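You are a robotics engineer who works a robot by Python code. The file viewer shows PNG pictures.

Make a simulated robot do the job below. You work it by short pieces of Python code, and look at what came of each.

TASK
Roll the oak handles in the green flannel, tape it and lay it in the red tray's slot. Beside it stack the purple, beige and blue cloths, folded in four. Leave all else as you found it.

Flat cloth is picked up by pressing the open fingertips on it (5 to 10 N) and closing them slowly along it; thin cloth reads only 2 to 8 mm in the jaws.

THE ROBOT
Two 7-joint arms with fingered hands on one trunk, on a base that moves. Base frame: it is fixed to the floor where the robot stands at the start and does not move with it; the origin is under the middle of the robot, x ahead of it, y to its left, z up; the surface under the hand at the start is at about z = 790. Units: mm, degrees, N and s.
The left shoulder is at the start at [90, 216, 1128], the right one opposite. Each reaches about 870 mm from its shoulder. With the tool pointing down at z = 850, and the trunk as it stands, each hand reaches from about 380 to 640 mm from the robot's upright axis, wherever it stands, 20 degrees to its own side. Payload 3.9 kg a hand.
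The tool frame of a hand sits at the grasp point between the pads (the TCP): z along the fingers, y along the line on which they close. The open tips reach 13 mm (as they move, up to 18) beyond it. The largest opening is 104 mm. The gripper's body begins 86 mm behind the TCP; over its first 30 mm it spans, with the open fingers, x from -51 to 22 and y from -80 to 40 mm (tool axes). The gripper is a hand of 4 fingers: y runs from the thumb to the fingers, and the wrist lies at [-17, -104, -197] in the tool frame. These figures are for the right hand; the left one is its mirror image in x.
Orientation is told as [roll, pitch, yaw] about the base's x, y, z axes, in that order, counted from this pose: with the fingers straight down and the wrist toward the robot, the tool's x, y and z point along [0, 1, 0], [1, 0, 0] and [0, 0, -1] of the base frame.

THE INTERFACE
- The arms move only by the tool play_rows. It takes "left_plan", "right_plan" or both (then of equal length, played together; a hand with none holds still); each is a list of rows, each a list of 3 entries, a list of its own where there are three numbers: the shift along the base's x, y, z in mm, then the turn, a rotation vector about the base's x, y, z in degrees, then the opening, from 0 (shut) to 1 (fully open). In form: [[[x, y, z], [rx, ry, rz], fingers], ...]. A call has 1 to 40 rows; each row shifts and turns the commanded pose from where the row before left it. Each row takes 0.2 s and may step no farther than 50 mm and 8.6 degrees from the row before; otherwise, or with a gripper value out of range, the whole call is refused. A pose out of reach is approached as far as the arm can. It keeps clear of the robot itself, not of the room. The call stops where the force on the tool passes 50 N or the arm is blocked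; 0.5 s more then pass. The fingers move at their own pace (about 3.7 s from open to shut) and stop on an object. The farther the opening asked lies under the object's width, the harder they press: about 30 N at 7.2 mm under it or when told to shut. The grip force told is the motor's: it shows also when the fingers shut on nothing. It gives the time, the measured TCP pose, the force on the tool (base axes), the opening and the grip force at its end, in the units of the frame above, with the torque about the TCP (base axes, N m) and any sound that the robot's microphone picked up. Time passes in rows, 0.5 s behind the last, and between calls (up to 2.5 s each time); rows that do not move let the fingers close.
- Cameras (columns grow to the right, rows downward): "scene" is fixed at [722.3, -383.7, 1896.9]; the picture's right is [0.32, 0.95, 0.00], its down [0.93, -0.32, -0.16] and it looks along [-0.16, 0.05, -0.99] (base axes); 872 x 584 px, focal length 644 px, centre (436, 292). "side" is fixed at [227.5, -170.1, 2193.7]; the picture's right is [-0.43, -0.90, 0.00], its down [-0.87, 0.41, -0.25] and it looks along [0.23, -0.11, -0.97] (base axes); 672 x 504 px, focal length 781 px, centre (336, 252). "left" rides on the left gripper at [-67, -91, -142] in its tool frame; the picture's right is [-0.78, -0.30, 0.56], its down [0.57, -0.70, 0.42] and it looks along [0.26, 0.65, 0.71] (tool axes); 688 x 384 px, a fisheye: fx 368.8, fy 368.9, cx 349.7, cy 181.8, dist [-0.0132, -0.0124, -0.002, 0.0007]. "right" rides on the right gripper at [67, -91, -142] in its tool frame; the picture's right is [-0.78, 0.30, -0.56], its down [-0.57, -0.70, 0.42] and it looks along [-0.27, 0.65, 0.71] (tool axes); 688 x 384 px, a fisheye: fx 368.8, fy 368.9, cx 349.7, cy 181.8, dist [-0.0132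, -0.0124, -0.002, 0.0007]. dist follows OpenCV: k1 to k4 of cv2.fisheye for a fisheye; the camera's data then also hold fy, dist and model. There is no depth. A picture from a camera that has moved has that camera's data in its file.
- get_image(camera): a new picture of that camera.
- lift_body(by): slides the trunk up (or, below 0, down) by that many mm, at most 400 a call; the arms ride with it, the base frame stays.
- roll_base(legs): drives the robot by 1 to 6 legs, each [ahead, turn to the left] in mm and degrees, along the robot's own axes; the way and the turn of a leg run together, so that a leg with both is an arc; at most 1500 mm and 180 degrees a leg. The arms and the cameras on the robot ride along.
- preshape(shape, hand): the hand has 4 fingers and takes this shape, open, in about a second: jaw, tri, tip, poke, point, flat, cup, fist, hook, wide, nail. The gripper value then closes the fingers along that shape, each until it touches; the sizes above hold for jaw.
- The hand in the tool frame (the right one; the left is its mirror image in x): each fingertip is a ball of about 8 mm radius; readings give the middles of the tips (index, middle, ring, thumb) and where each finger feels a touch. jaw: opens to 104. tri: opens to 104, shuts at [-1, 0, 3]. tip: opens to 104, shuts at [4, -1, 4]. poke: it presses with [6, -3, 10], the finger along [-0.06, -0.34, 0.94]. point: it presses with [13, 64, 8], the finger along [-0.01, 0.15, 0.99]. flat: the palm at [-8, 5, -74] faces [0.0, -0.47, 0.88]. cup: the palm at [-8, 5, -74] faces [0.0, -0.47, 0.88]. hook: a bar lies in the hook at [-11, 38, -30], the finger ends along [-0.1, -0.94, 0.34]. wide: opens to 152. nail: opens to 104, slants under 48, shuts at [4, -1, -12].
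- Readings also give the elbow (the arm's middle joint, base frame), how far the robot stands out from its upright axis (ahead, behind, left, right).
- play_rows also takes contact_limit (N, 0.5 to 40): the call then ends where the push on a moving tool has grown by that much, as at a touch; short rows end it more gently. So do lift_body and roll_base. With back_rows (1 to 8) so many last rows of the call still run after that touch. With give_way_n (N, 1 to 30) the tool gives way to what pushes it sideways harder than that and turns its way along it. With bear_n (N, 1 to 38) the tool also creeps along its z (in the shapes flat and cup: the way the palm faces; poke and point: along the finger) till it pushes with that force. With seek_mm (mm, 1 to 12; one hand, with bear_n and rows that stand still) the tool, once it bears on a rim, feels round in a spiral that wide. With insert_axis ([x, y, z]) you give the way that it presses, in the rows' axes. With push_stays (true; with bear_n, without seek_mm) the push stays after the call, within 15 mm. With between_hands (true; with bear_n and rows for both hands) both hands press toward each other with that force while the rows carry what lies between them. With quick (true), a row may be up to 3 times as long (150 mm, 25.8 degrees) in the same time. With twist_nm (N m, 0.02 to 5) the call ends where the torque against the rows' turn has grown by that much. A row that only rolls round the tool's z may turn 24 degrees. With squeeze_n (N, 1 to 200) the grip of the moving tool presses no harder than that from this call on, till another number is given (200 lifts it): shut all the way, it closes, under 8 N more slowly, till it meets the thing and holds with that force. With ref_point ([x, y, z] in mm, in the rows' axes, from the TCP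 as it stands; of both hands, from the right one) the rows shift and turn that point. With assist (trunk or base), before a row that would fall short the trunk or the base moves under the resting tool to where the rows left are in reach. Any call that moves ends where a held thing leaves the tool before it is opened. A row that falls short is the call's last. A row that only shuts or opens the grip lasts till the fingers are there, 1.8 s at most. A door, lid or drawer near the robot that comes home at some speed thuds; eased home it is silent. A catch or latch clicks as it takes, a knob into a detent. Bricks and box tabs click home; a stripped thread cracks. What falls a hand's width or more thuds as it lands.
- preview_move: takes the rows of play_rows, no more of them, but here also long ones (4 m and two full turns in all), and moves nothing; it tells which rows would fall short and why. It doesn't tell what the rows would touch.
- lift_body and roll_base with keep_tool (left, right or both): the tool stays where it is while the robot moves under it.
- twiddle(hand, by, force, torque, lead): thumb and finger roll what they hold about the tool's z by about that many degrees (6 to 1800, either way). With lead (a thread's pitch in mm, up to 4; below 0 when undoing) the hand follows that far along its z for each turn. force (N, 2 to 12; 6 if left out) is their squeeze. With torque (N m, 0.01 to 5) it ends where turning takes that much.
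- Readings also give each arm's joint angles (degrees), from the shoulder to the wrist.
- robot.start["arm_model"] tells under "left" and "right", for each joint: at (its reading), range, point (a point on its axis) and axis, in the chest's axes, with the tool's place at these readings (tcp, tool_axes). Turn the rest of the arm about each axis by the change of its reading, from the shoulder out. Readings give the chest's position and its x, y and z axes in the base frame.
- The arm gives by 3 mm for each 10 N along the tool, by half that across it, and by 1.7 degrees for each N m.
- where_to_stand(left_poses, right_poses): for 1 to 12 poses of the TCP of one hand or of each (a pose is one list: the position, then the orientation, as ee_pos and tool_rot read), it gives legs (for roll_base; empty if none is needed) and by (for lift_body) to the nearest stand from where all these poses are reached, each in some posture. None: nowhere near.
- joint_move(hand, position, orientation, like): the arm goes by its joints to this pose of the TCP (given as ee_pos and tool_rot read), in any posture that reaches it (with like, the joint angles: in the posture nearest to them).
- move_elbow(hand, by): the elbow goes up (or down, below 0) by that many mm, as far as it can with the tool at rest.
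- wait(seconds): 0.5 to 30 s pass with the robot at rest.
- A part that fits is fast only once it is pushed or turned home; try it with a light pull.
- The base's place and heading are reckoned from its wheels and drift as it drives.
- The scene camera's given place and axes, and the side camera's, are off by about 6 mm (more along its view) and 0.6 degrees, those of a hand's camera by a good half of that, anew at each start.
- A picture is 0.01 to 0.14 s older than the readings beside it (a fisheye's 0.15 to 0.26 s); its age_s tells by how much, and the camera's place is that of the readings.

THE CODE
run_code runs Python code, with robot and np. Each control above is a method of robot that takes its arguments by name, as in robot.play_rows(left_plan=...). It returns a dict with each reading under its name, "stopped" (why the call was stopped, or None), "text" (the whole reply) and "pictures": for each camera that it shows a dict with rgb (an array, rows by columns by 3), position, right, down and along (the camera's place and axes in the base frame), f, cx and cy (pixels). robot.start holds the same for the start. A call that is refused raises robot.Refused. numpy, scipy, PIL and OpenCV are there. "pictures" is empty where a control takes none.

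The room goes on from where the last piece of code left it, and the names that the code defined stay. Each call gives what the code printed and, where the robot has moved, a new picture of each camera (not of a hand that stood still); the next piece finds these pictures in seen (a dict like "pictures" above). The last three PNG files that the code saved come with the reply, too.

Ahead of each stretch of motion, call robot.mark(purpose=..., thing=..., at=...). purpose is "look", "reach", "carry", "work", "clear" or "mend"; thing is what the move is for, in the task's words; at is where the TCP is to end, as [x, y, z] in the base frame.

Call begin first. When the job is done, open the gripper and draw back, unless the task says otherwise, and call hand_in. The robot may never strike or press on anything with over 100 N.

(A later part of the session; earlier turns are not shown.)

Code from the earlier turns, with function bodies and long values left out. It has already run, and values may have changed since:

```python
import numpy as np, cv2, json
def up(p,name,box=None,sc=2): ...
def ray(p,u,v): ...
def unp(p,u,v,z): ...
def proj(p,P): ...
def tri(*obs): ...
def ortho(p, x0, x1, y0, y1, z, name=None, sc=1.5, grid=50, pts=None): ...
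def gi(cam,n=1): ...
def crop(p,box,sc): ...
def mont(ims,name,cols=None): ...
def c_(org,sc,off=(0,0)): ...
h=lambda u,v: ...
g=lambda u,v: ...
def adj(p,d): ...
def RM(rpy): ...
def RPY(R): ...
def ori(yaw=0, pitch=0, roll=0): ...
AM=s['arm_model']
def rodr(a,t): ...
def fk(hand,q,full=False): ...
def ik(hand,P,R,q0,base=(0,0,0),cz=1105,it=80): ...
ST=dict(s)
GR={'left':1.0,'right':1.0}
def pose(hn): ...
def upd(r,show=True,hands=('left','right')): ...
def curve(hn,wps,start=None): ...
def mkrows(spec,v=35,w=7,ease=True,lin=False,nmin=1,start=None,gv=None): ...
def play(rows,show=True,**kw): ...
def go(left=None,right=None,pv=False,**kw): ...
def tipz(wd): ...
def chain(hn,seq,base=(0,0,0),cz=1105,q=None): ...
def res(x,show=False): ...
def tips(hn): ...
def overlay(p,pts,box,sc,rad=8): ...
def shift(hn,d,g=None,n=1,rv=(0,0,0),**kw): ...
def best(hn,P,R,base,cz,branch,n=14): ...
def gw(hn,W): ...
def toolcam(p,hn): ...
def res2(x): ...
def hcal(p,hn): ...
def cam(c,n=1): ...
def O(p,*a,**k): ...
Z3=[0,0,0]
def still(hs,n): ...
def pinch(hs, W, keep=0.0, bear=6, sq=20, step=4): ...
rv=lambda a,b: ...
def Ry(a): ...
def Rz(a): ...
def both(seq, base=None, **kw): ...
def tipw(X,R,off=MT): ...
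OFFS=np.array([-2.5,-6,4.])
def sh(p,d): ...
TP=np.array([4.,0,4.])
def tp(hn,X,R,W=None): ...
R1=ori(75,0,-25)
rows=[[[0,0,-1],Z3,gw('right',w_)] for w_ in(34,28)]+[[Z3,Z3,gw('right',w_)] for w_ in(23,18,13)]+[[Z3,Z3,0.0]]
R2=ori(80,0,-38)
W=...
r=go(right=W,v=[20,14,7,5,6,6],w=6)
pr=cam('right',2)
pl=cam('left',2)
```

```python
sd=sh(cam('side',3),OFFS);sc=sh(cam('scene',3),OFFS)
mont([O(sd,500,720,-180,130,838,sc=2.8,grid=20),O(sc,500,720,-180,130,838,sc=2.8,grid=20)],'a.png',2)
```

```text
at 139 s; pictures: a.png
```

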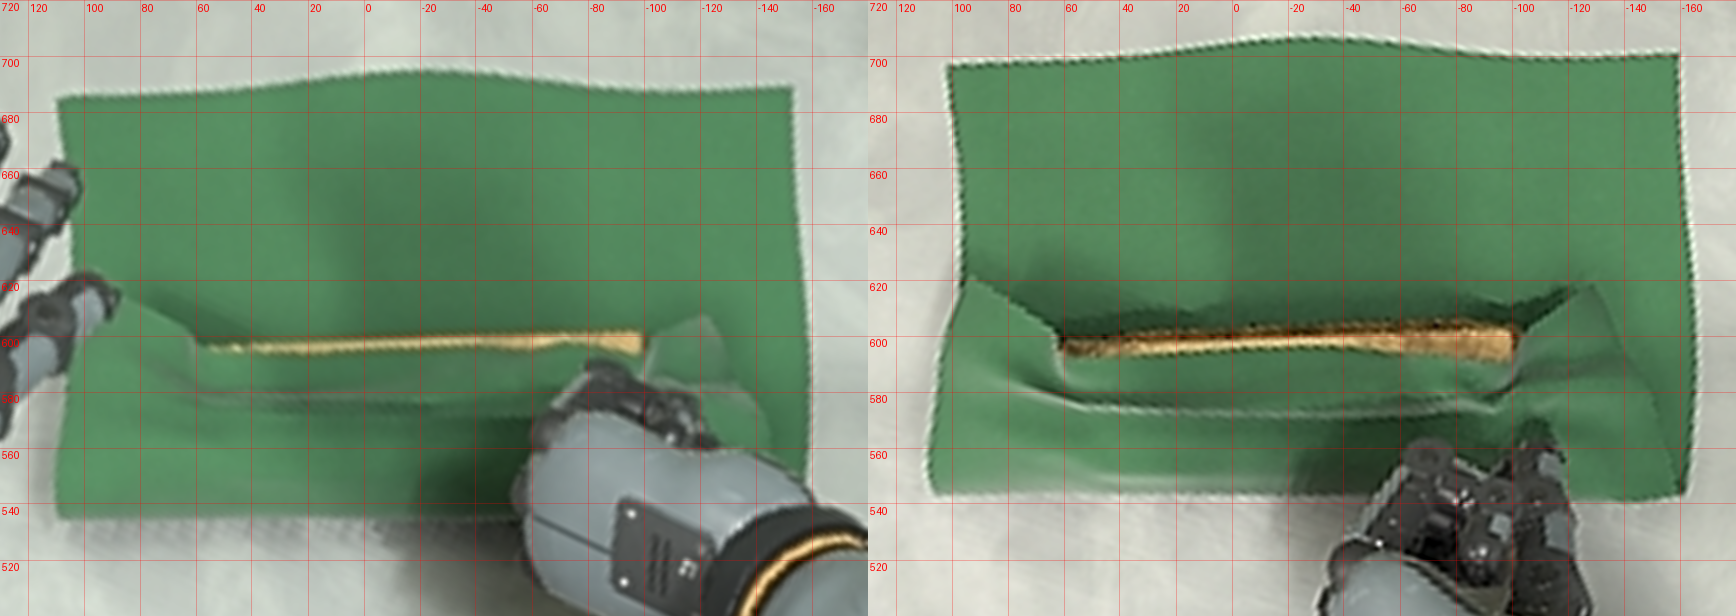

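```python
robot.mark(purpose='work',thing='green flannel near flap',at=[610,-75,852])
go(right=[tp('right',[556,-80,852],R2)],v=10,show=False)
r=go(right=[tp('right',[580,-78,850],R2),tp('right',[604,-78,850],ori(80,0,-30))],v=5,ease=False,contact_limit=2)
sd=sh(cam('side',2),OFFS);sc=sh(cam('scene',2),OFFS);pl=cam('left',2)
mont([O(sd,500,720,-180,130,838,sc=2.8,grid=20),O(sc,500,720,-180,130,838,sc=2.8,grid=20)],'a.png',2)
```

```text
t 143.3 stopped: None base [16.9, -0.8, -0.0] chest z 1184.0
  right [605.0, -78.5, 855.5] [-30.1, -0.1, 79.9] F [0.2, 0.3, -0.3] w 0.0 gf 11.5 elb [235.8, -390.1, 995.1] q [26, 42, -42, 112, 43, -53, -35]
   | right joints allow a turn about the tool's z of: [70.0, -150.0]
at 144 s; pictures: scene, right, side, a.png
```

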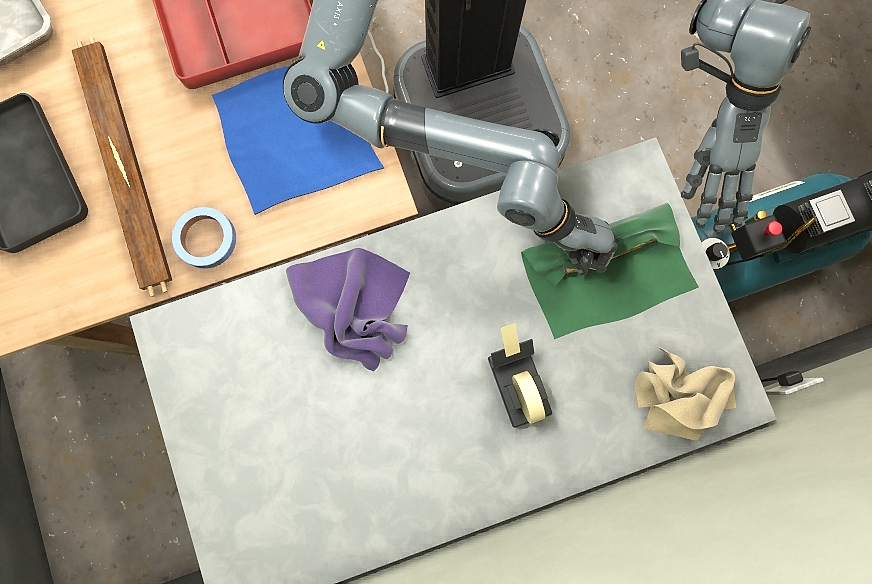

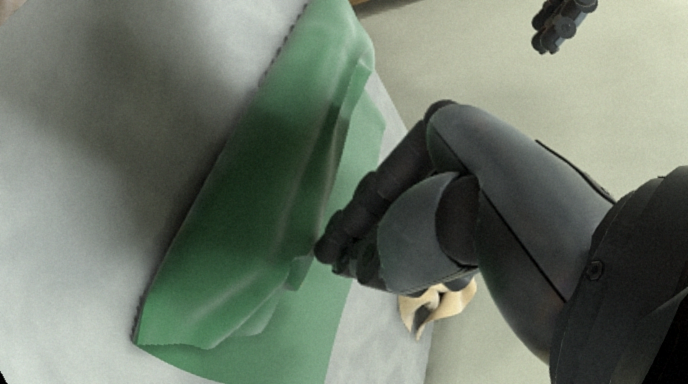

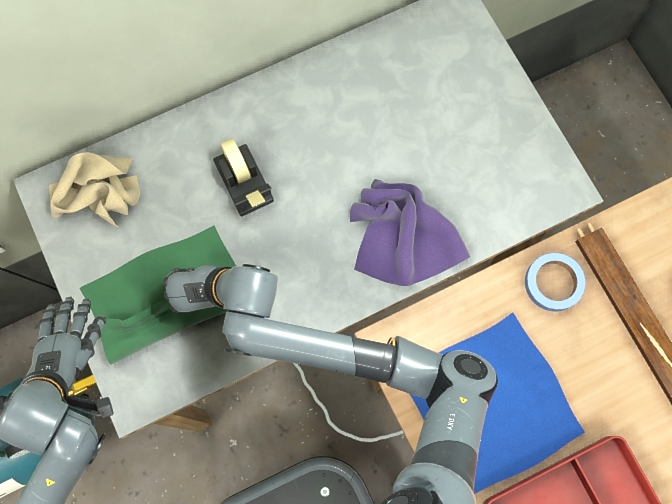

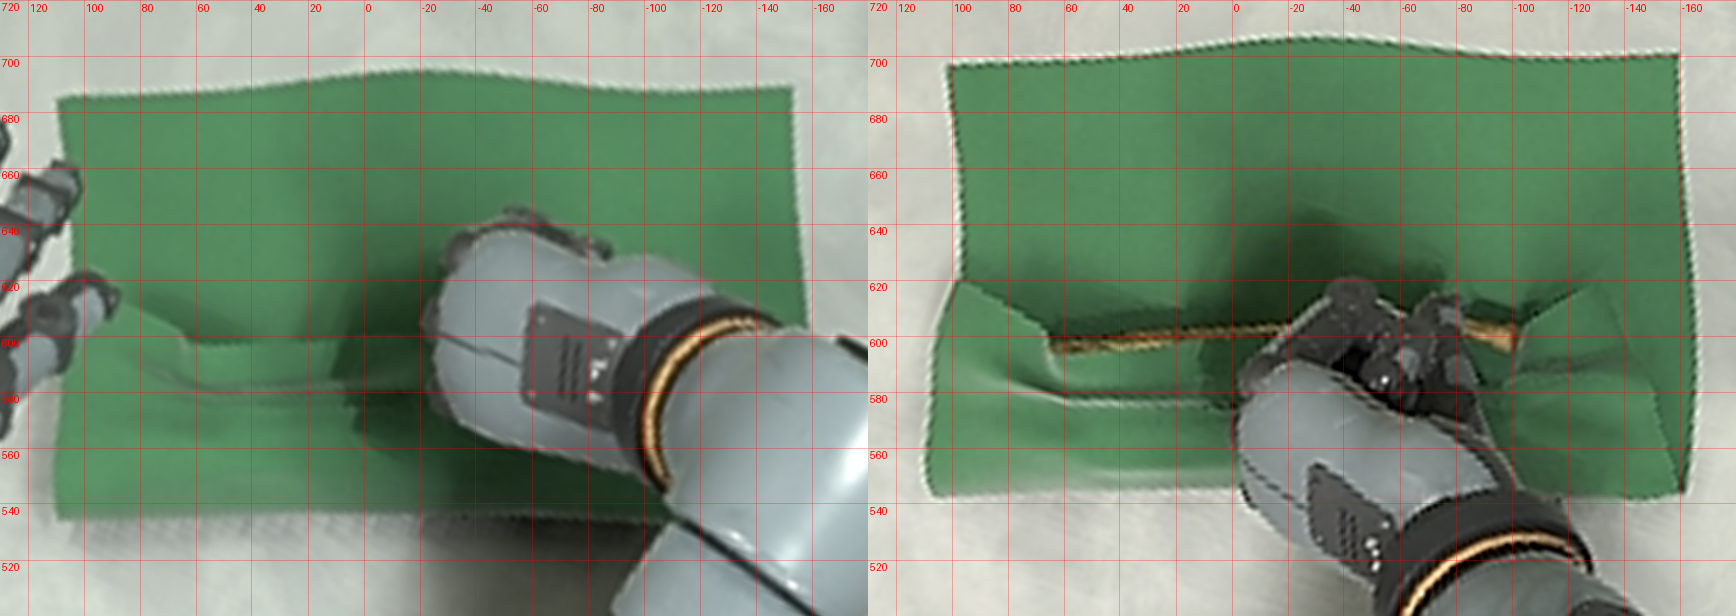

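```python
def margin(hn,q):
    rg=np.array(AM[hn]['range']);return np.minimum(q-rg[:,0],rg[:,1]-q).min()
def chk(hn,ws,base,cz):
    q=ST[hn+'_joint angles'];out=[]
    for w in ws:
        q,e,el=ik(hn,w[0],w[1],q,base=base,cz=cz,it=50);out.append('e%.0f m%.0f ez%d'%(e,margin(hn,q),el[2]))
    print(hn,base,cz,out,q)
for base,cz in[((17,0,0),1184),((17,0,0),1110),((70,0,0),1184),((70,0,0),1130)]:
  for yw,r0 in[(80,0),(80,15)]:
    chk('right',[tp('right',[660,-125,880],ori(yw,0,-10)),tp('right',[694,-135,815],ori(yw,0,r0)),tp('right',[620,-121,880],ori(yw,0,-25)),tp('right',[548,-121,850],ori(yw,0,-50))],base,cz)
    chk('left',[tp('left',[640,110,920],ori(-45,0,0)),tp('left',[684,87,811],ori(-yw,0,-r0)),tp('left',[613,73,876],ori(-yw,0,25)),tp('left',[541,73,846],ori(-yw,0,50))],base,cz)
```

```text
right (17, 0, 0) 1184 ['e0 m50 ez1063', 'e0 m45 ez1070', 'e0 m34 ez1051', 'e0 m19 ez999'] [  7.  53. -44. 125.   8. -35. -24.]
left (17, 0, 0) 1184 ['e0 m42 ez1048', 'e0 m48 ez1061', 'e0 m34 ez1043', 'e0 m21 ez982'] [ 12.  48. -52. 123.  -0. -39. -18.]
right (17, 0, 0) 1184 ['e0 m50 ez1063', 'e28 m17 ez1115', 'e1906 m2 ez1386', 'e1906 m2 ez1391'] [ 160.  -21.   21.    5.  162. -113. -170.]
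left (17, 0, 0) 1184 ['e0 m42 ez1048', 'e25 m5 ez1133', 'e1870 m2 ez1385', 'e1822 m2 ez1356'] [ 139.  -21.   34.   26.  157. -113. -169.]
right (17, 0, 0) 1110 ['e0 m45 ez1022', 'e0 m41 ez1024', 'e0 m29 ez1025', 'e0 m10 ez982'] [ 16.  65. -45. 134.  14. -40. -15.]
left (17, 0, 0) 1110 ['e0 m40 ez1014', 'e0 m44 ez1015', 'e0 m29 ez1015', 'e0 m11 ez957'] [ 22.  57. -53. 133.   8. -47. -11.]
right (17, 0, 0) 1110 ['e0 m45 ez1022', 'e12 m25 ez1060', 'e0 m30 ez997', 'e0 m9 ez957'] [ 12.  60. -40. 135.  17. -43. -22.]
left (17, 0, 0) 1110 ['e0 m40 ez1014', 'e0 m25 ez1060', 'e0 m29 ez1004', 'e0 m11 ez950'] [ 21.  56. -51. 133.   8. -47. -14.]
right (70, 0, 0) 1184 ['e0 m41 ez1056', 'e0 m48 ez1051', 'e0 m22 ez1056', 'e0 m12 ez1013'] [ -0.  58. -46. 132.  -3. -34. -16.]
left (70, 0, 0) 1184 ['e0 m29 ez1040', 'e0 m51 ez1044', 'e0 m22 ez1042', 'e0 m14 ez988'] [  5.  52. -54. 130. -10. -40. -12.]
right (70, 0, 0) 1184 ['e0 m41 ez1056', 'e0 m35 ez1072', 'e0 m22 ez1062', 'e0 m12 ez1017'] [  1.  59. -47. 132.  -4. -34. -14.]
left (70, 0, 0) 1184 ['e0 m29 ez1040', 'e0 m38 ez1061', 'e0 m22 ez1045', 'e0 m14 ez990'] [  6.  52. -55. 130. -10. -40. -11.]
right (70, 0, 0) 1130 ['e0 m38 ez1026', 'e0 m46 ez1021', 'e0 m18 ez1037', 'e0 m4 ez1002'] [  7.  67. -46. 140.   2. -38.  -9.]
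left (70, 0, 0) 1130 ['e0 m27 ez1016', 'e0 m48 ez1013', 'e0 m18 ez1020', 'e0 m6 ez967'] [ 13.  58. -55. 138.  -3. -47.  -8.]
right (70, 0, 0) 1130 ['e0 m38 ez1026', 'e0 m33 ez1038', 'e0 m18 ez1044', 'e0 m4 ez1008'] [  8.  68. -48. 140.   1. -38.  -8.]
left (70, 0, 0) 1130 ['e0 m27 ez1016', 'e0 m36 ez1027', 'e0 m18 ez1025', 'e0 m6 ez969'] [ 14.  59. -55. 138.  -4. -47.  -8.]
at 144 s; pictures: none, as the robot has not moved
```

```python
robot.mark(purpose='reach',thing='green flannel far edge',at=[693,-119,818])
upd(robot.preshape(shape='tip',hand='left'),show=False);GR['left']=1.0
RR=ori(79,0.6,0);RL=ori(-79,0.6,0)
WR=[tp('right',[640,-100,872],ori(79,0,-15),15),tp('right',[680,-116,860],ori(79,0,-4),28),tp('right',[693,-120,830],RR,28)]
WL=[tp('left',[610,120,920],ori(-45,0,0),75),tp('left',[670,95,870],ori(-72,0,0),45),tp('left',[682,89,826],RL,28)]
r=go(left=WL,right=WR,v=25,w=6,gv=0.055)
print(r['left_fingertips'],r['right_fingertips'])
pr=cam('right',2);pl=cam('left',2)
mont([O(pl,620,730,20,150,801,sc=6,grid=10,pts=tips('left')[[0,3]]),O(pr,620,730,-180,-50,805.5,sc=6,grid=10,pts=tips('right')[[0,3]])],'a.png')
```

```text
t 148.0 stopped: None base [16.9, -0.8, -0.0] chest z 1184.0
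  left [685.6, 89.2, 829.7] [0.0, 0.3, -79.0] F [-0.2, -0.2, -0.1] w 29.7 gf 10.6 elb [343.2, 290.0, 1042.9] q [51, 25, -34, 62, 76, -73, -54]
  right [697.6, -120.5, 833.0] [0.0, 0.3, 79.1] F [-0.3, 0.0, 0.1] w 24.6 gf 0.1 elb [351.0, -300.8, 1064.0] q [55, 28, -37, 57, 83, -72, -58]
   | left joints allow a turn about the tool's z of: [20.0, -170.0]
   | right joints allow a turn about the tool's z of: [170.0, -10.0]
[[-7.6, 15.2, 1.8], [10.9, -3.3, -46.8], [30.2, -6.6, -55.4], [0.1, -19.1, 1.1]] [[9.0, 21.4, 3.8], [-10.6, -4.1, -45.7], [-29.7, -6.7, -54.0], [0.0, -22.3, 3.7]]
at 148 s; pictures: scene, right, left, side, a.png
```

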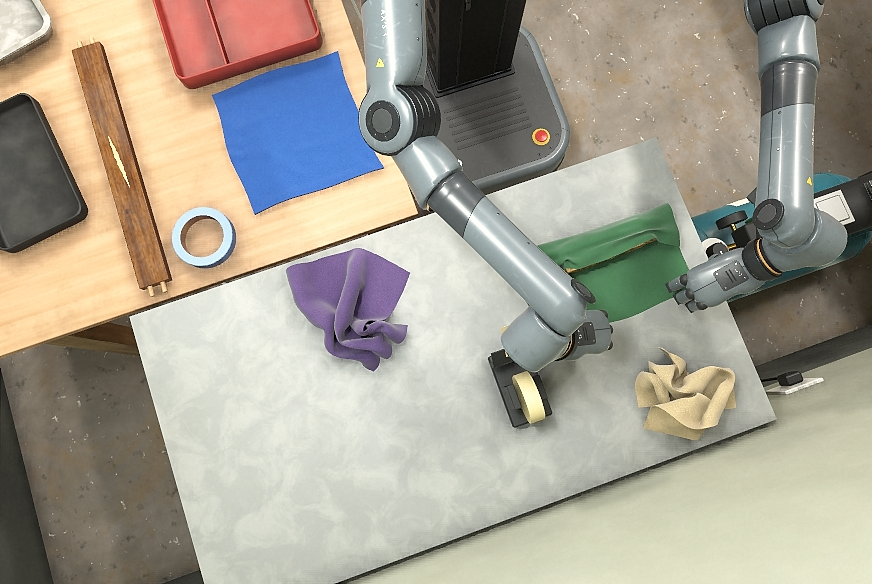

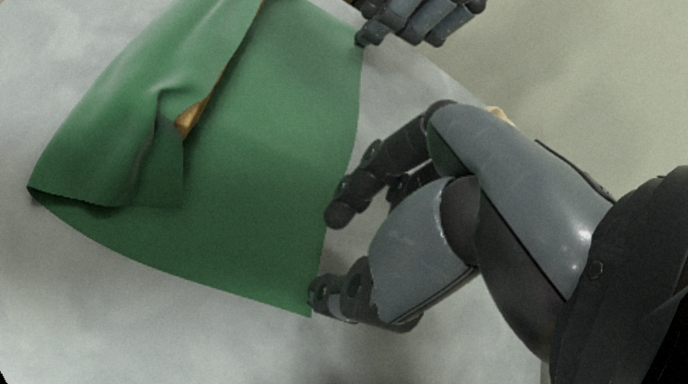

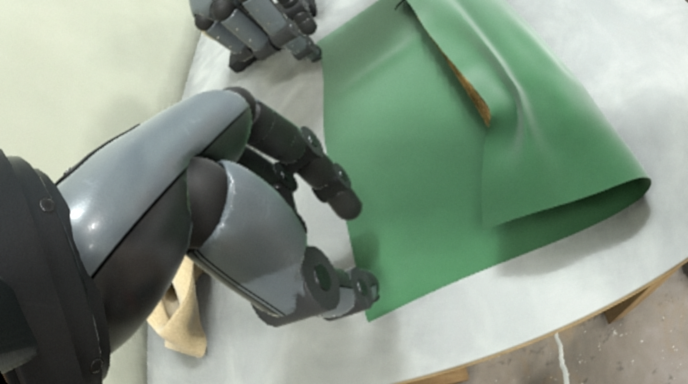

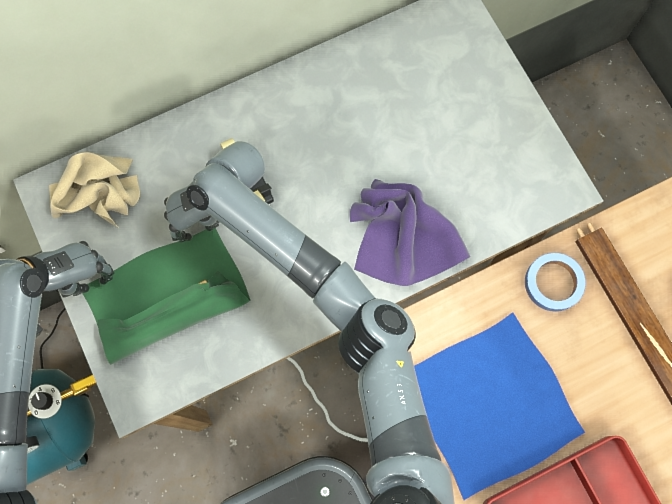

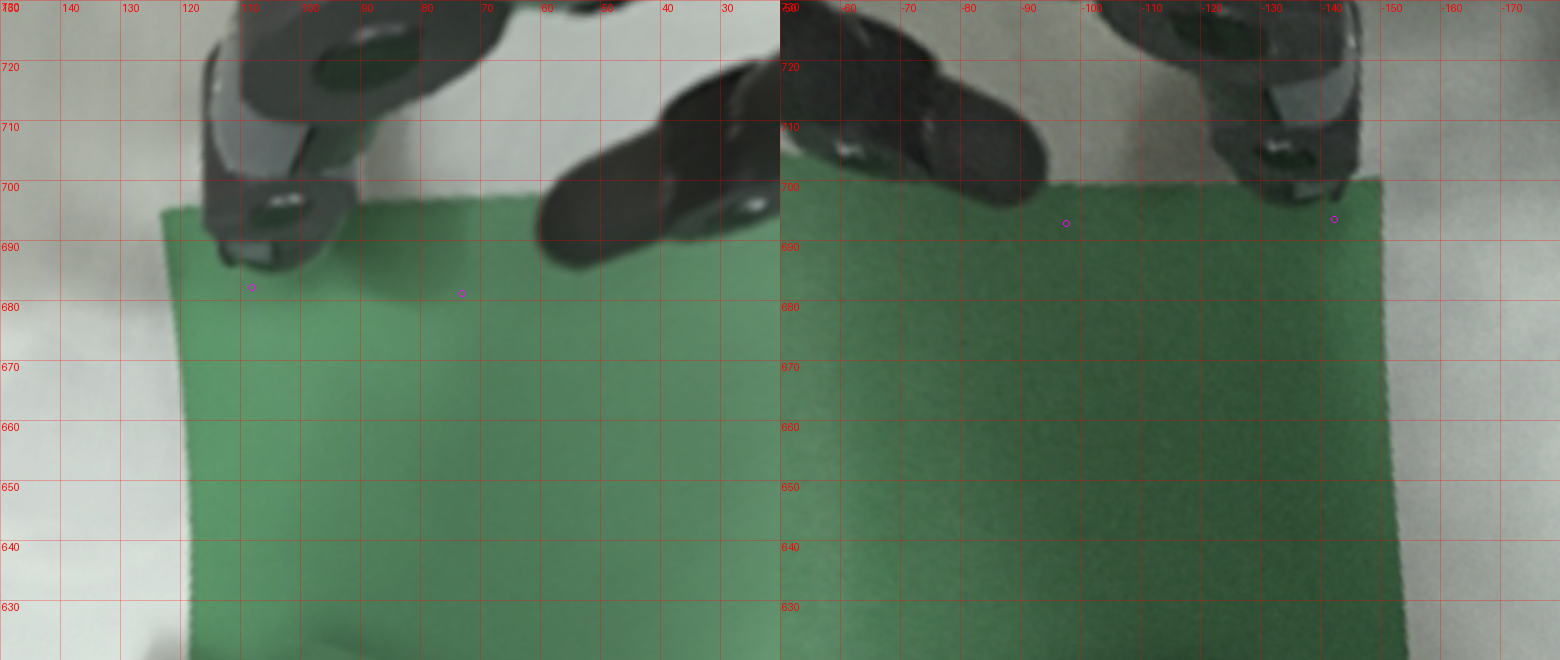

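```python
go(left=[tp('left',[688,89,816],RL,28)],right=[tp('right',[692.5,-119,819],RR,28)],v=6,show=False)
r=play(still(['left','right'],7),bear_n=7);print(r['left_fingertips'],r['right_fingertips'],r['left_moment'],r['right_moment'])
```

```text
t 151.2 stopped: None base [16.9, -0.8, -0.0] chest z 1184.1
  left [691.3, 89.4, 812.4] [0.4, 0.4, -79.0] F [-0.6, 0.7, 7.8] w 26.2 gf 0.0 elb [348.1, 277.0, 1046.0] q [52, 23, -34, 55, 76, -71, -58]
  right [695.9, -119.2, 819.7] [-0.1, 0.5, 79.0] F [0.7, -0.3, 7.1] w 28.5 gf 0.0 elb [351.1, -294.9, 1060.0] q [54, 27, -38, 54, 82, -71, -60]
   | left_mean force: [-0.49, 0.11, 3.99]
   | left_touch: [[-13.4, 20.5, 12.4], -, -, -]
   | right_mean force: [0.55, 0.21, 4.86]
   | right_touch: [[12.0, 20.7, 12.4], -, -, -]
   | left joints allow a turn about the tool's z of: [10.0, -160.0]
   | right joints allow a turn about the tool's z of: [160.0, -10.0]
[[-9.1, 20.2, 3.9], [10.8, -2.5, -46.2], [30.1, -7.2, -54.8], [-0.8, -23.2, 3.0]] [[8.7, 20.3, 3.9], [-10.6, -4.1, -45.7], [-29.7, -6.7, -54.0], [-0.6, -22.8, 2.2]] [-0.17, 0.04, -0.02] [0.17, 0.02, -0.02]
at 151 s; pictures: scene, right, left, side
```

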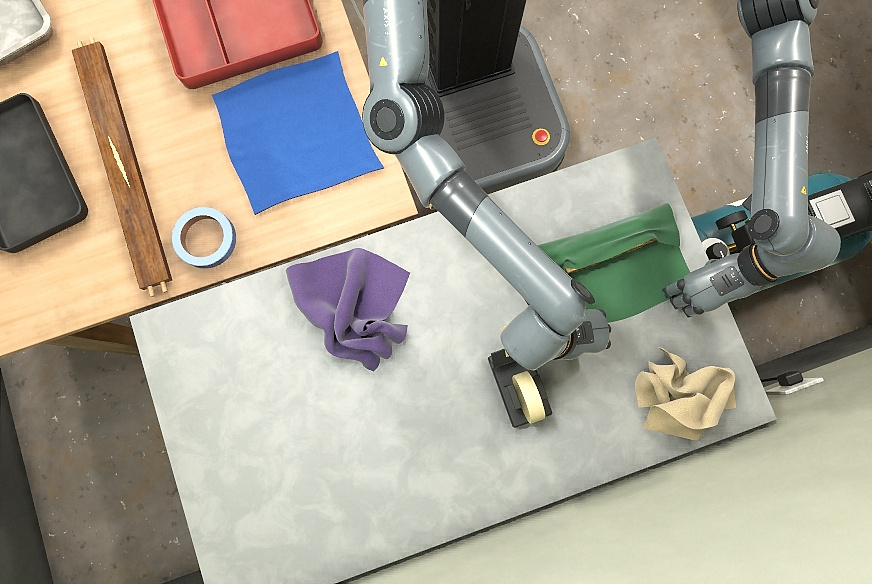

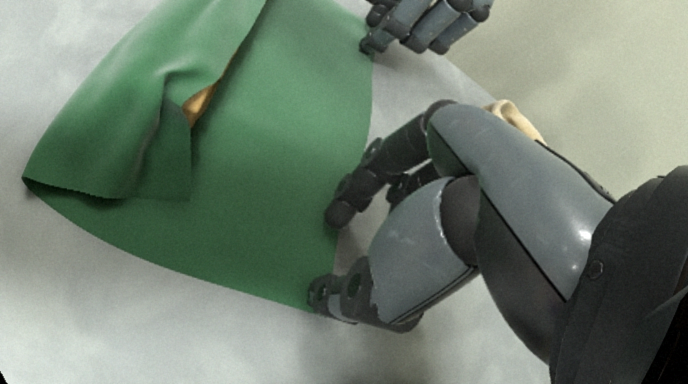

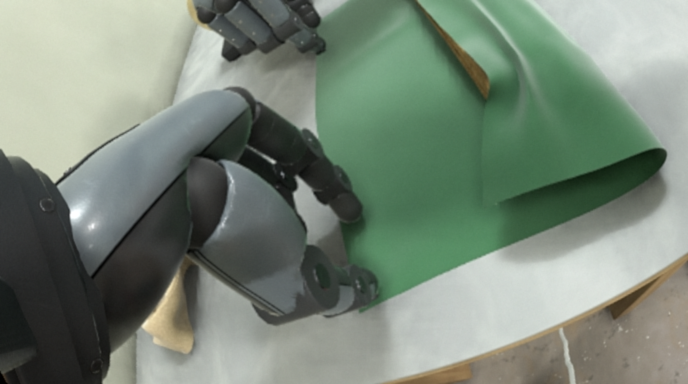

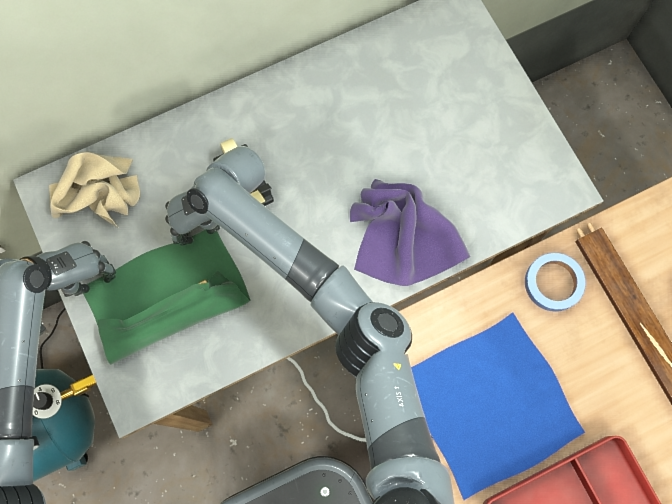

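```python
def pinch(hs,W,keep=0.0,bear=7,sq=10,step=4,dpitch=0.0,tipline=True):
    rows={};Ws=list(np.arange(W-step,11.9,-step))
    for hn in hs:
        P,R=pose(hn);ft=np.array(ST[hn+'_fingertips'])
        d=R@(ft[0]-ft[3]) if tipline else R[:,1].copy()
        d[2]=0;d/=np.linalg.norm(d);rr=[];prev=W
        k=keep[hn] if isinstance(keep,dict) else keep
        dp=dpitch[hn] if isinstance(dpitch,dict) else dpitch
        if dp: rr+=[[Z3,(np.cross([0,0,1.],d)*dp).tolist(),GR[hn]],[Z3,Z3,GR[hn]]]
        elif any((dpitch.values() if isinstance(dpitch,dict) else [])): rr+=[[Z3,Z3,GR[hn]]]*2
        for w_ in Ws:
            rr.append([(d*k*(prev-w_)/2).tolist(),Z3,gw(hn,w_)]);prev=w_
        for i in range(3): rr.append([(d*k*(prev-3)/6).tolist(),Z3,0.0])
        rr+=[[Z3,Z3,0.0]]*3
        rows[hn+'_plan']=rr
    return play(rows,bear_n=bear,squeeze_n=sq)
r=pinch(['left','right'],28,keep=0.9,dpitch=-0.9)
pr=cam('right');pl=cam('left')
mont([crop(pl,(230,60,688,384),2),crop(pr,(0,60,458,384),2)],'a.png')
```

```text
t 153.8 stopped: None base [16.9, -0.8, -0.0] chest z 1183.7
  left [691.2, 80.2, 809.8] [0.1, -0.1, -79.0] F [-0.8, 2.7, 8.1] w 9.7 gf 10.0 elb [349.0, 271.0, 1046.1] q [53, 22, -34, 54, 76, -70, -58]
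  right [695.4, -108.8, 817.2] [0.1, -0.1, 79.0] F [-1.5, -1.6, 7.0] w 7.4 gf 9.9 elb [353.2, -289.1, 1058.9] q [55, 26, -38, 53, 82, -70, -60]
   | left_mean force: [-0.39, 2.6, 7.69]
   | left_touch: [-, -, -, [-3.7, -5.3, 7.9]]
   | right_mean force: [-1.24, -1.82, 7.76]
   | right_touch: [-, -, -, [3.8, -3.8, 5.8]]
   | left joints allow a turn about the tool's z of: [10.0, -160.0]
   | right joints allow a turn about the tool's z of: [160.0, -10.0]
at 154 s; pictures: scene, right, left, side, a.png
```

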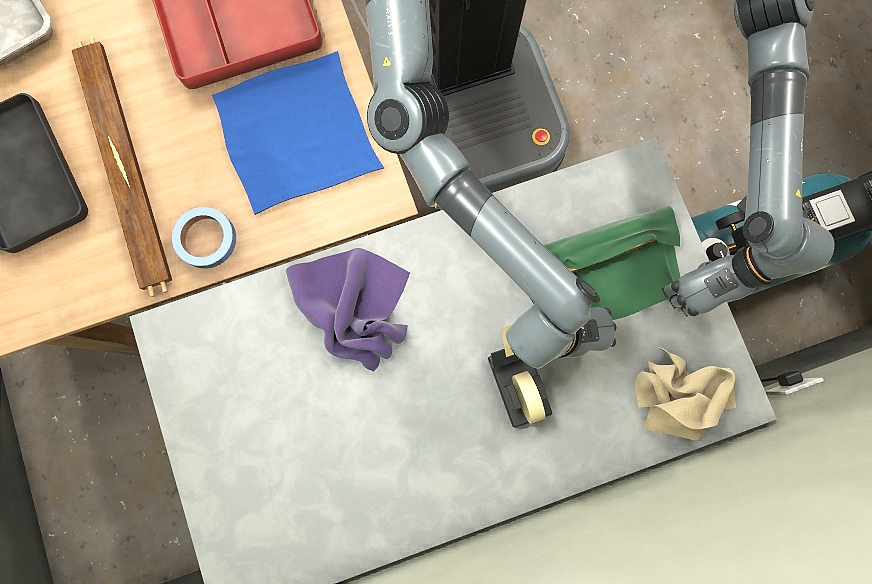

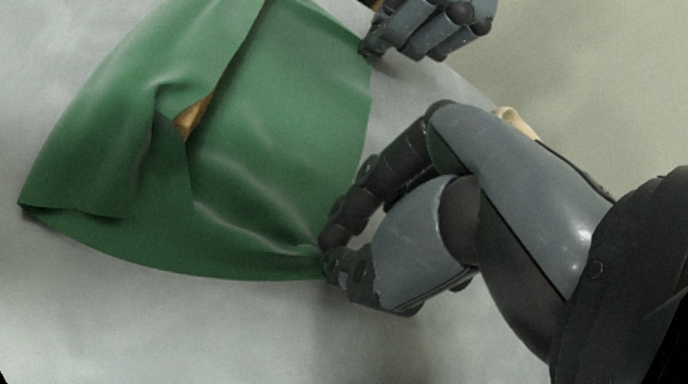

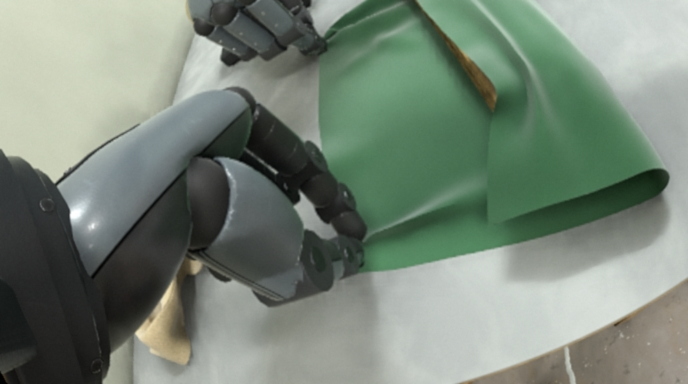

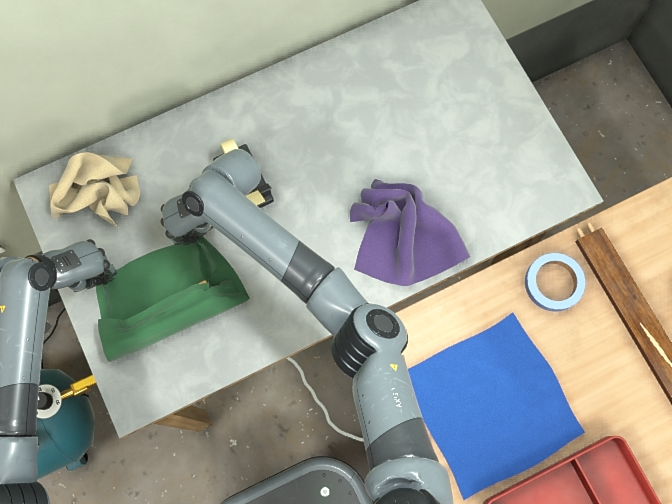

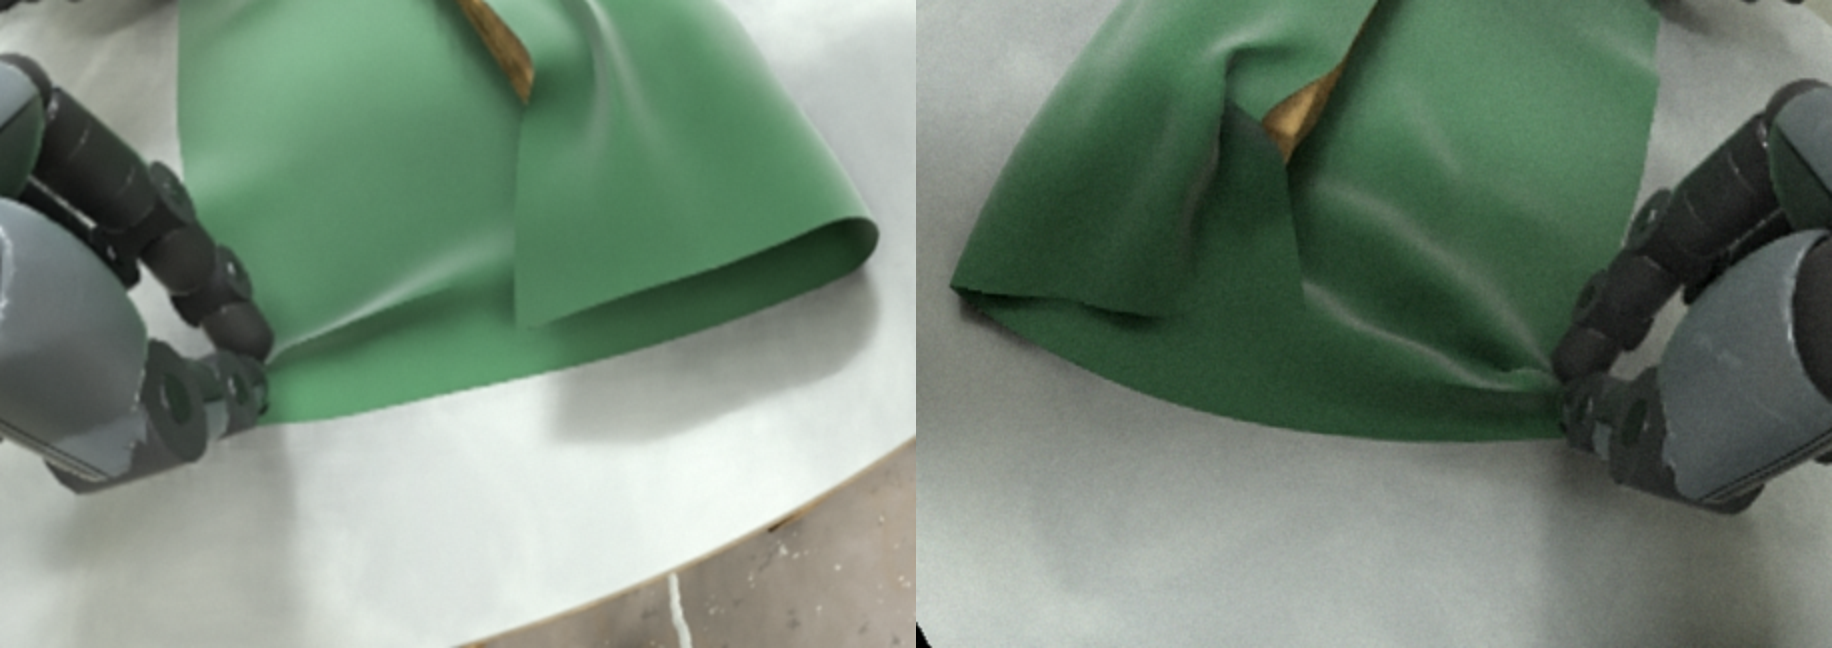

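```python
robot.mark(purpose='work',thing='green flannel far flap over the handles',at=[560,-108,856])
def bt(seq,yl,yr,dl=(-4,0,-7),**kw):
    L=[tp('left',[x+dl[0],yl,z+dl[2]],Ry(a)@RL,W) for x,z,a,W in seq]
    R=[tp('right',[x,yr,z],Ry(a)@RR,W) for x,z,a,W in seq]
    return go(left=L,right=R,**kw)
RR=ori(79,0,0);RL=ori(-79,0,0)
r=bt([(689,828,-2,None),(676,854,-14,None),(648,880,-30,None)],79.5,-108,v=[6,10,12],w=5)
pr=cam('right');pl=cam('left');sd=cam('side');sc=cam('scene')
mont([crop(pl,(230,0,688,384),1.8),crop(pr,(0,0,458,384),1.8)],'a.png',2)
```

```text
t 155.2 stopped: stopped in row 5 (left hand): the held thing left the tool; the commanded pose is now the measured one base [17.0, -0.8, -0.0] chest z 1183.9
  left [688.0, 80.0, 825.5] [4.7, -0.8, -79.1] F [-0.2, 0.1, -0.3] w 0.0 gf 5.1 elb [333.0, 295.8, 1030.9] q [48, 25, -34, 67, 72, -69, -53]
  right [691.6, -109.0, 833.4] [-4.8, -0.9, 79.0] F [-0.1, -0.2, 0.0] w 0.0 gf 8.6 elb [333.9, -319.1, 1046.0] q [50, 31, -37, 67, 79, -67, -55]
   | left joints allow a turn about the tool's z of: [30.0, -170.0]
   | right joints allow a turn about the tool's z of: [180.0, -30.0]
   | stopped in row 5 (left hand): the held thing left the tool; the commanded pose is now the measured one
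at 155 s; pictures: scene, right, left, side, a.png
```

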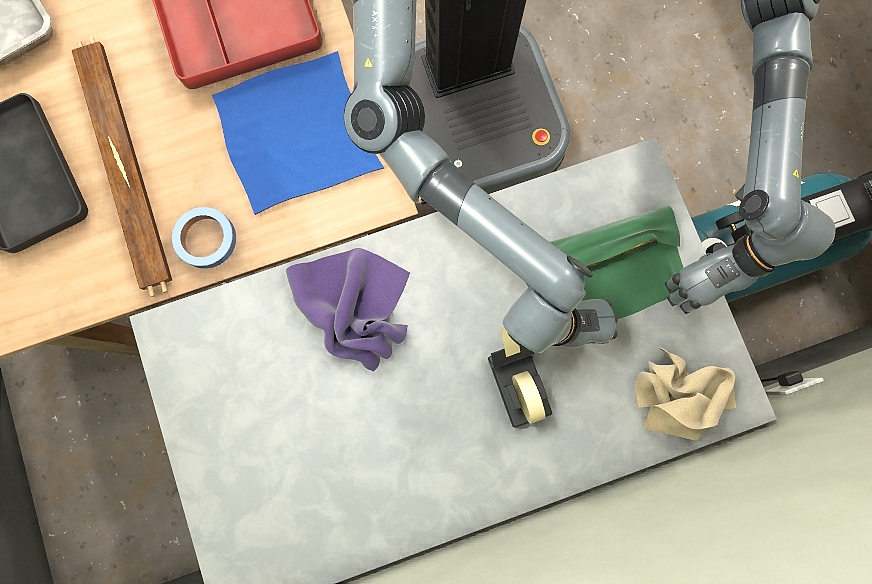

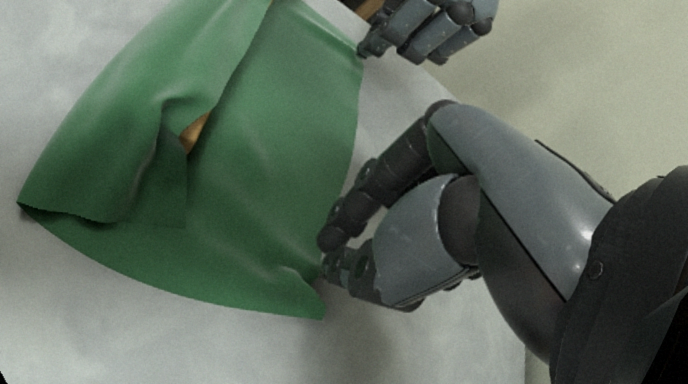

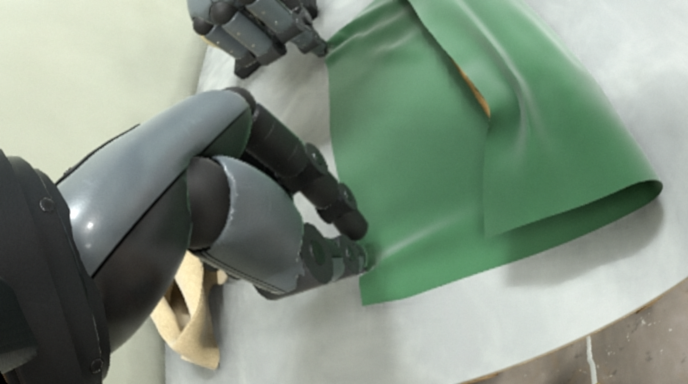

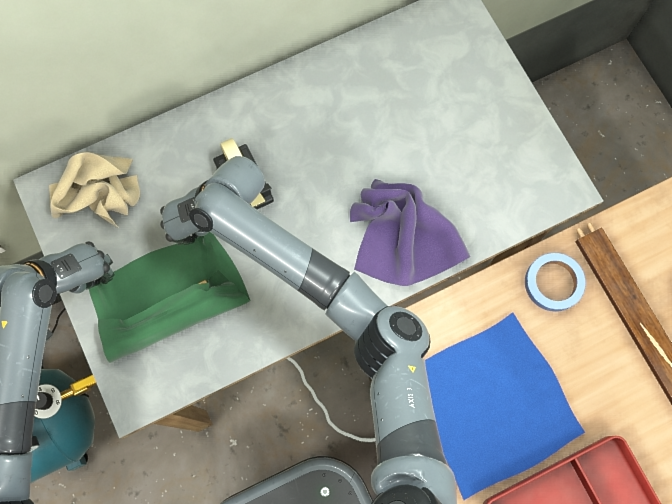

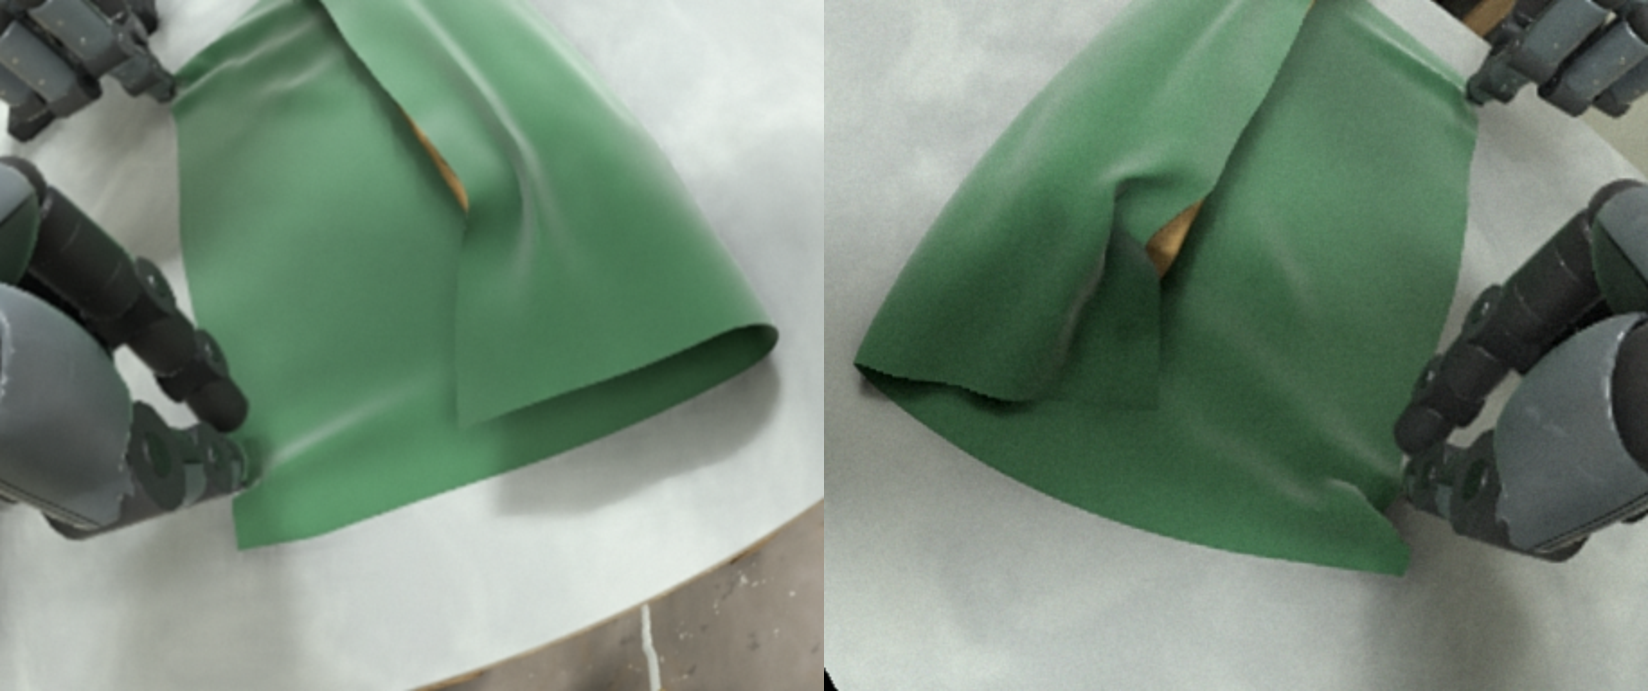

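```python
robot.mark(purpose='mend',thing='green flannel far edge',at=[692,-112,818])
pr=cam('right',2);pl=cam('left',2)
mont([O(pl,600,730,20,150,799.5,sc=5,grid=10,pts=tips('left')[[0,3]]),O(pr,600,730,-180,-50,806.5,sc=5,grid=10,pts=tips('right')[[0,3]])],'a.png')
for hn in('left','right'):
    upd(robot.preshape(shape='jaw',hand=hn),show=False);GR[hn]=1.0
```

```text
at 157 s; pictures: scene, right, left, side, a.png
```

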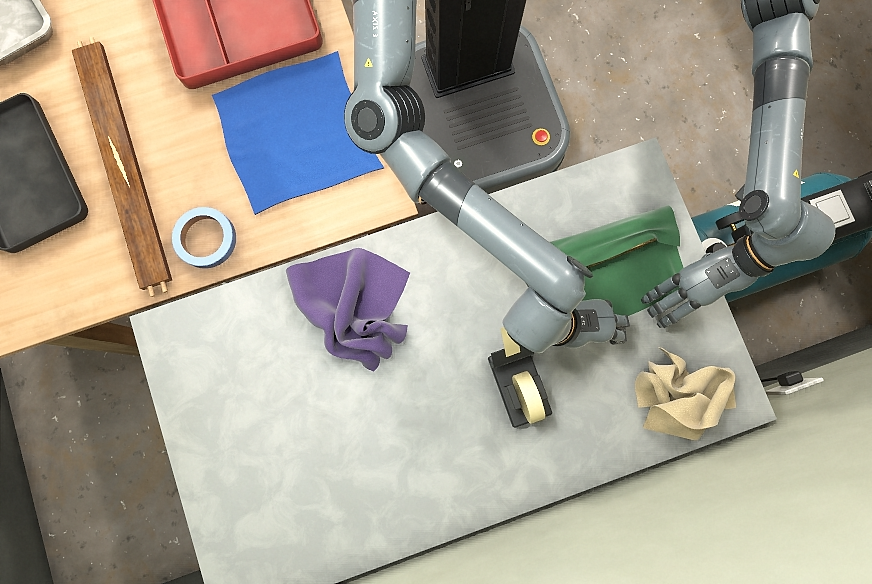

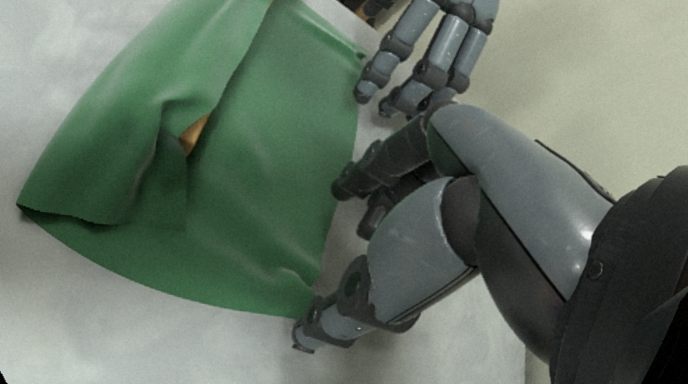

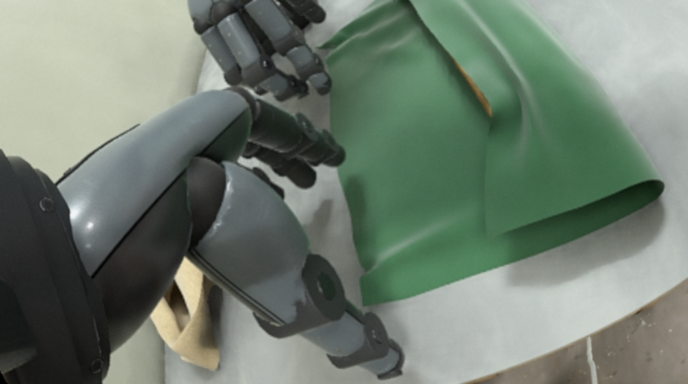

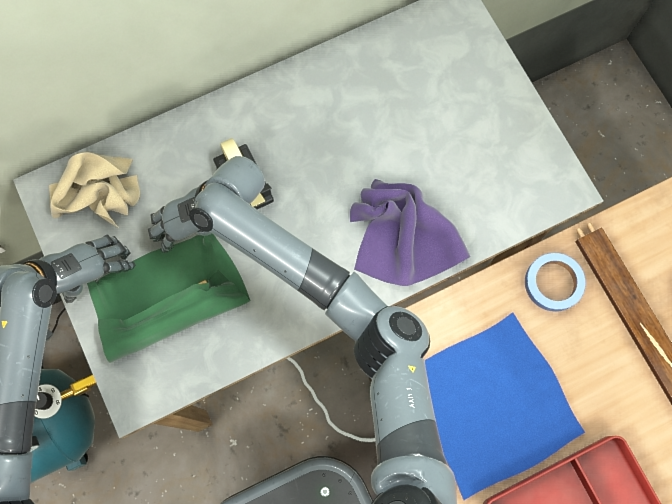

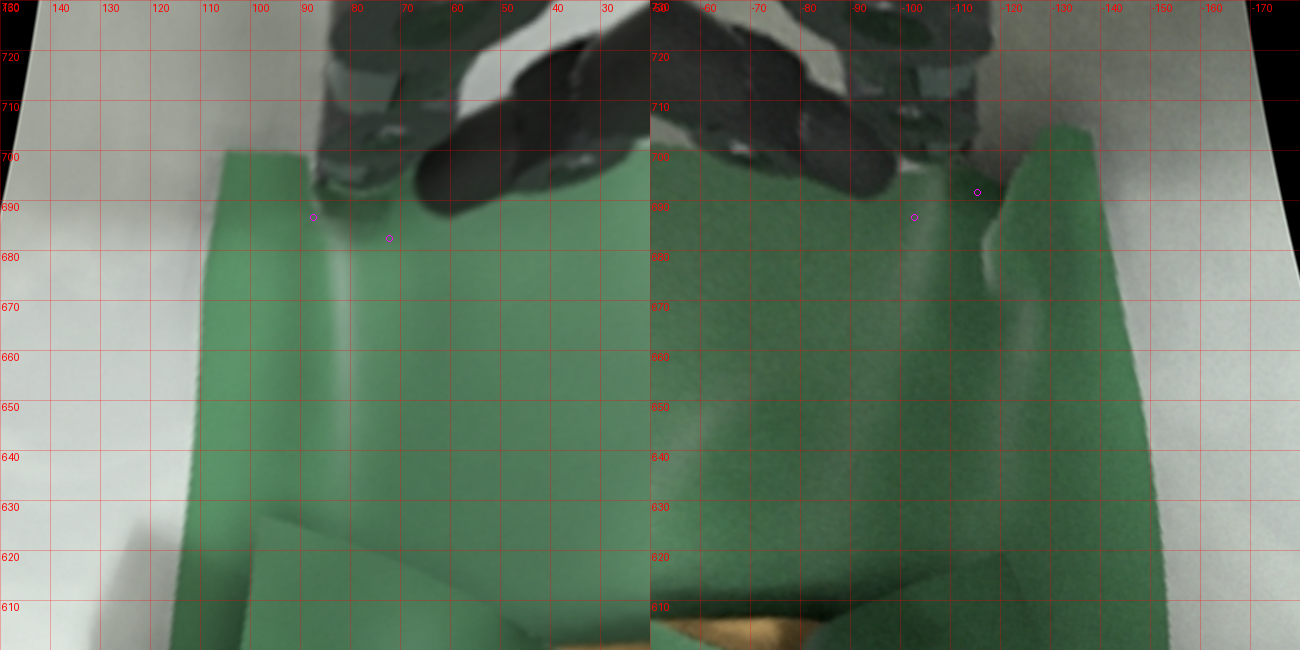

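```python
RR=ori(86,-0.2,0);RL=ori(-86,-0.2,0)
go(left=[([686,74,828],ori(-83),gw('left',60)),([686,71,822],RL,gw('left',38))],right=[([688,-105,834],ori(83),gw('right',60)),([688,-104,828],RR,gw('right',38))],gv=0.055,show=False)
go(left=[([686,71,815],RL,None)],right=[([688,-104,822],RR,None)],v=6,show=False)
r=play(still(['left','right'],6),bear_n=7);print(r['left_moment'],r['right_moment'])
r=pinch(['left','right'],38,keep=0.9,sq=25,bear=6,tipline=False)
pr=cam('right');pl=cam('left')
mont([crop(pl,(230,60,688,384),2),crop(pr,(0,60,458,384),2)],'a.png')
```

```text
t 164.6 stopped: None base [16.9, -0.8, -0.0] chest z 1184.3
  left [685.3, 69.9, 812.3] [0.1, -0.2, -86.3] F [-0.7, 0.2, 9.0] w 37.3 gf 0.1 elb [357.0, 258.0, 1053.9] q [56, 20, -34, 50, 78, -74, -65]
  right [687.6, -103.7, 819.0] [-0.3, -0.3, 85.8] F [0.9, 0.0, 5.8] w 38.0 gf 0.1 elb [355.9, -284.0, 1062.2] q [56, 25, -38, 52, 84, -74, -66]
   | left_mean force: [-0.2, 0.27, 4.69]
   | left_touch: [-, -, -, [-3.5, -32.1, 12.7]]
   | right_mean force: [0.19, -0.34, 4.41]
   | right_touch: [-, -, -, [4.6, -32.2, 13.0]]
   | left joints allow a turn about the tool's z of: [10.0, -170.0]
   | right joints allow a turn about the tool's z of: [170.0, -10.0]
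[0.27, 0.03, 0.02] [0.0, 0.04, -0.01]
t 167.5 stopped: None base [16.9, -0.8, -0.0] chest z 1184.2
  left [685.8, 55.4, 810.7] [0.0, -0.6, -86.3] F [-0.6, 1.6, 6.0] w 7.1 gf 24.9 elb [359.1, 247.9, 1056.0] q [57, 18, -34, 48, 78, -73, -65]
  right [688.2, -89.0, 817.9] [-0.2, -0.3, 85.9] F [-0.2, -1.9, 7.8] w 5.1 gf 24.7 elb [358.0, -273.9, 1062.9] q [56, 23, -38, 51, 83, -73, -66]
   | left_mean force: [-0.5, 1.63, 6.28]
   | left_touch: [[-11.9, 9.7, 11.9], -, -, -]
   | right_mean force: [-0.13, -1.52, 7.02]
   | right_touch: [[12.6, 10.3, 12.1], -, -, -]
   | left joints allow a turn about the tool's z of: [10.0, -160.0]
   | right joints allow a turn about the tool's z of: [170.0, -10.0]
at 167 s; pictures: scene, right, left, side, a.png
```

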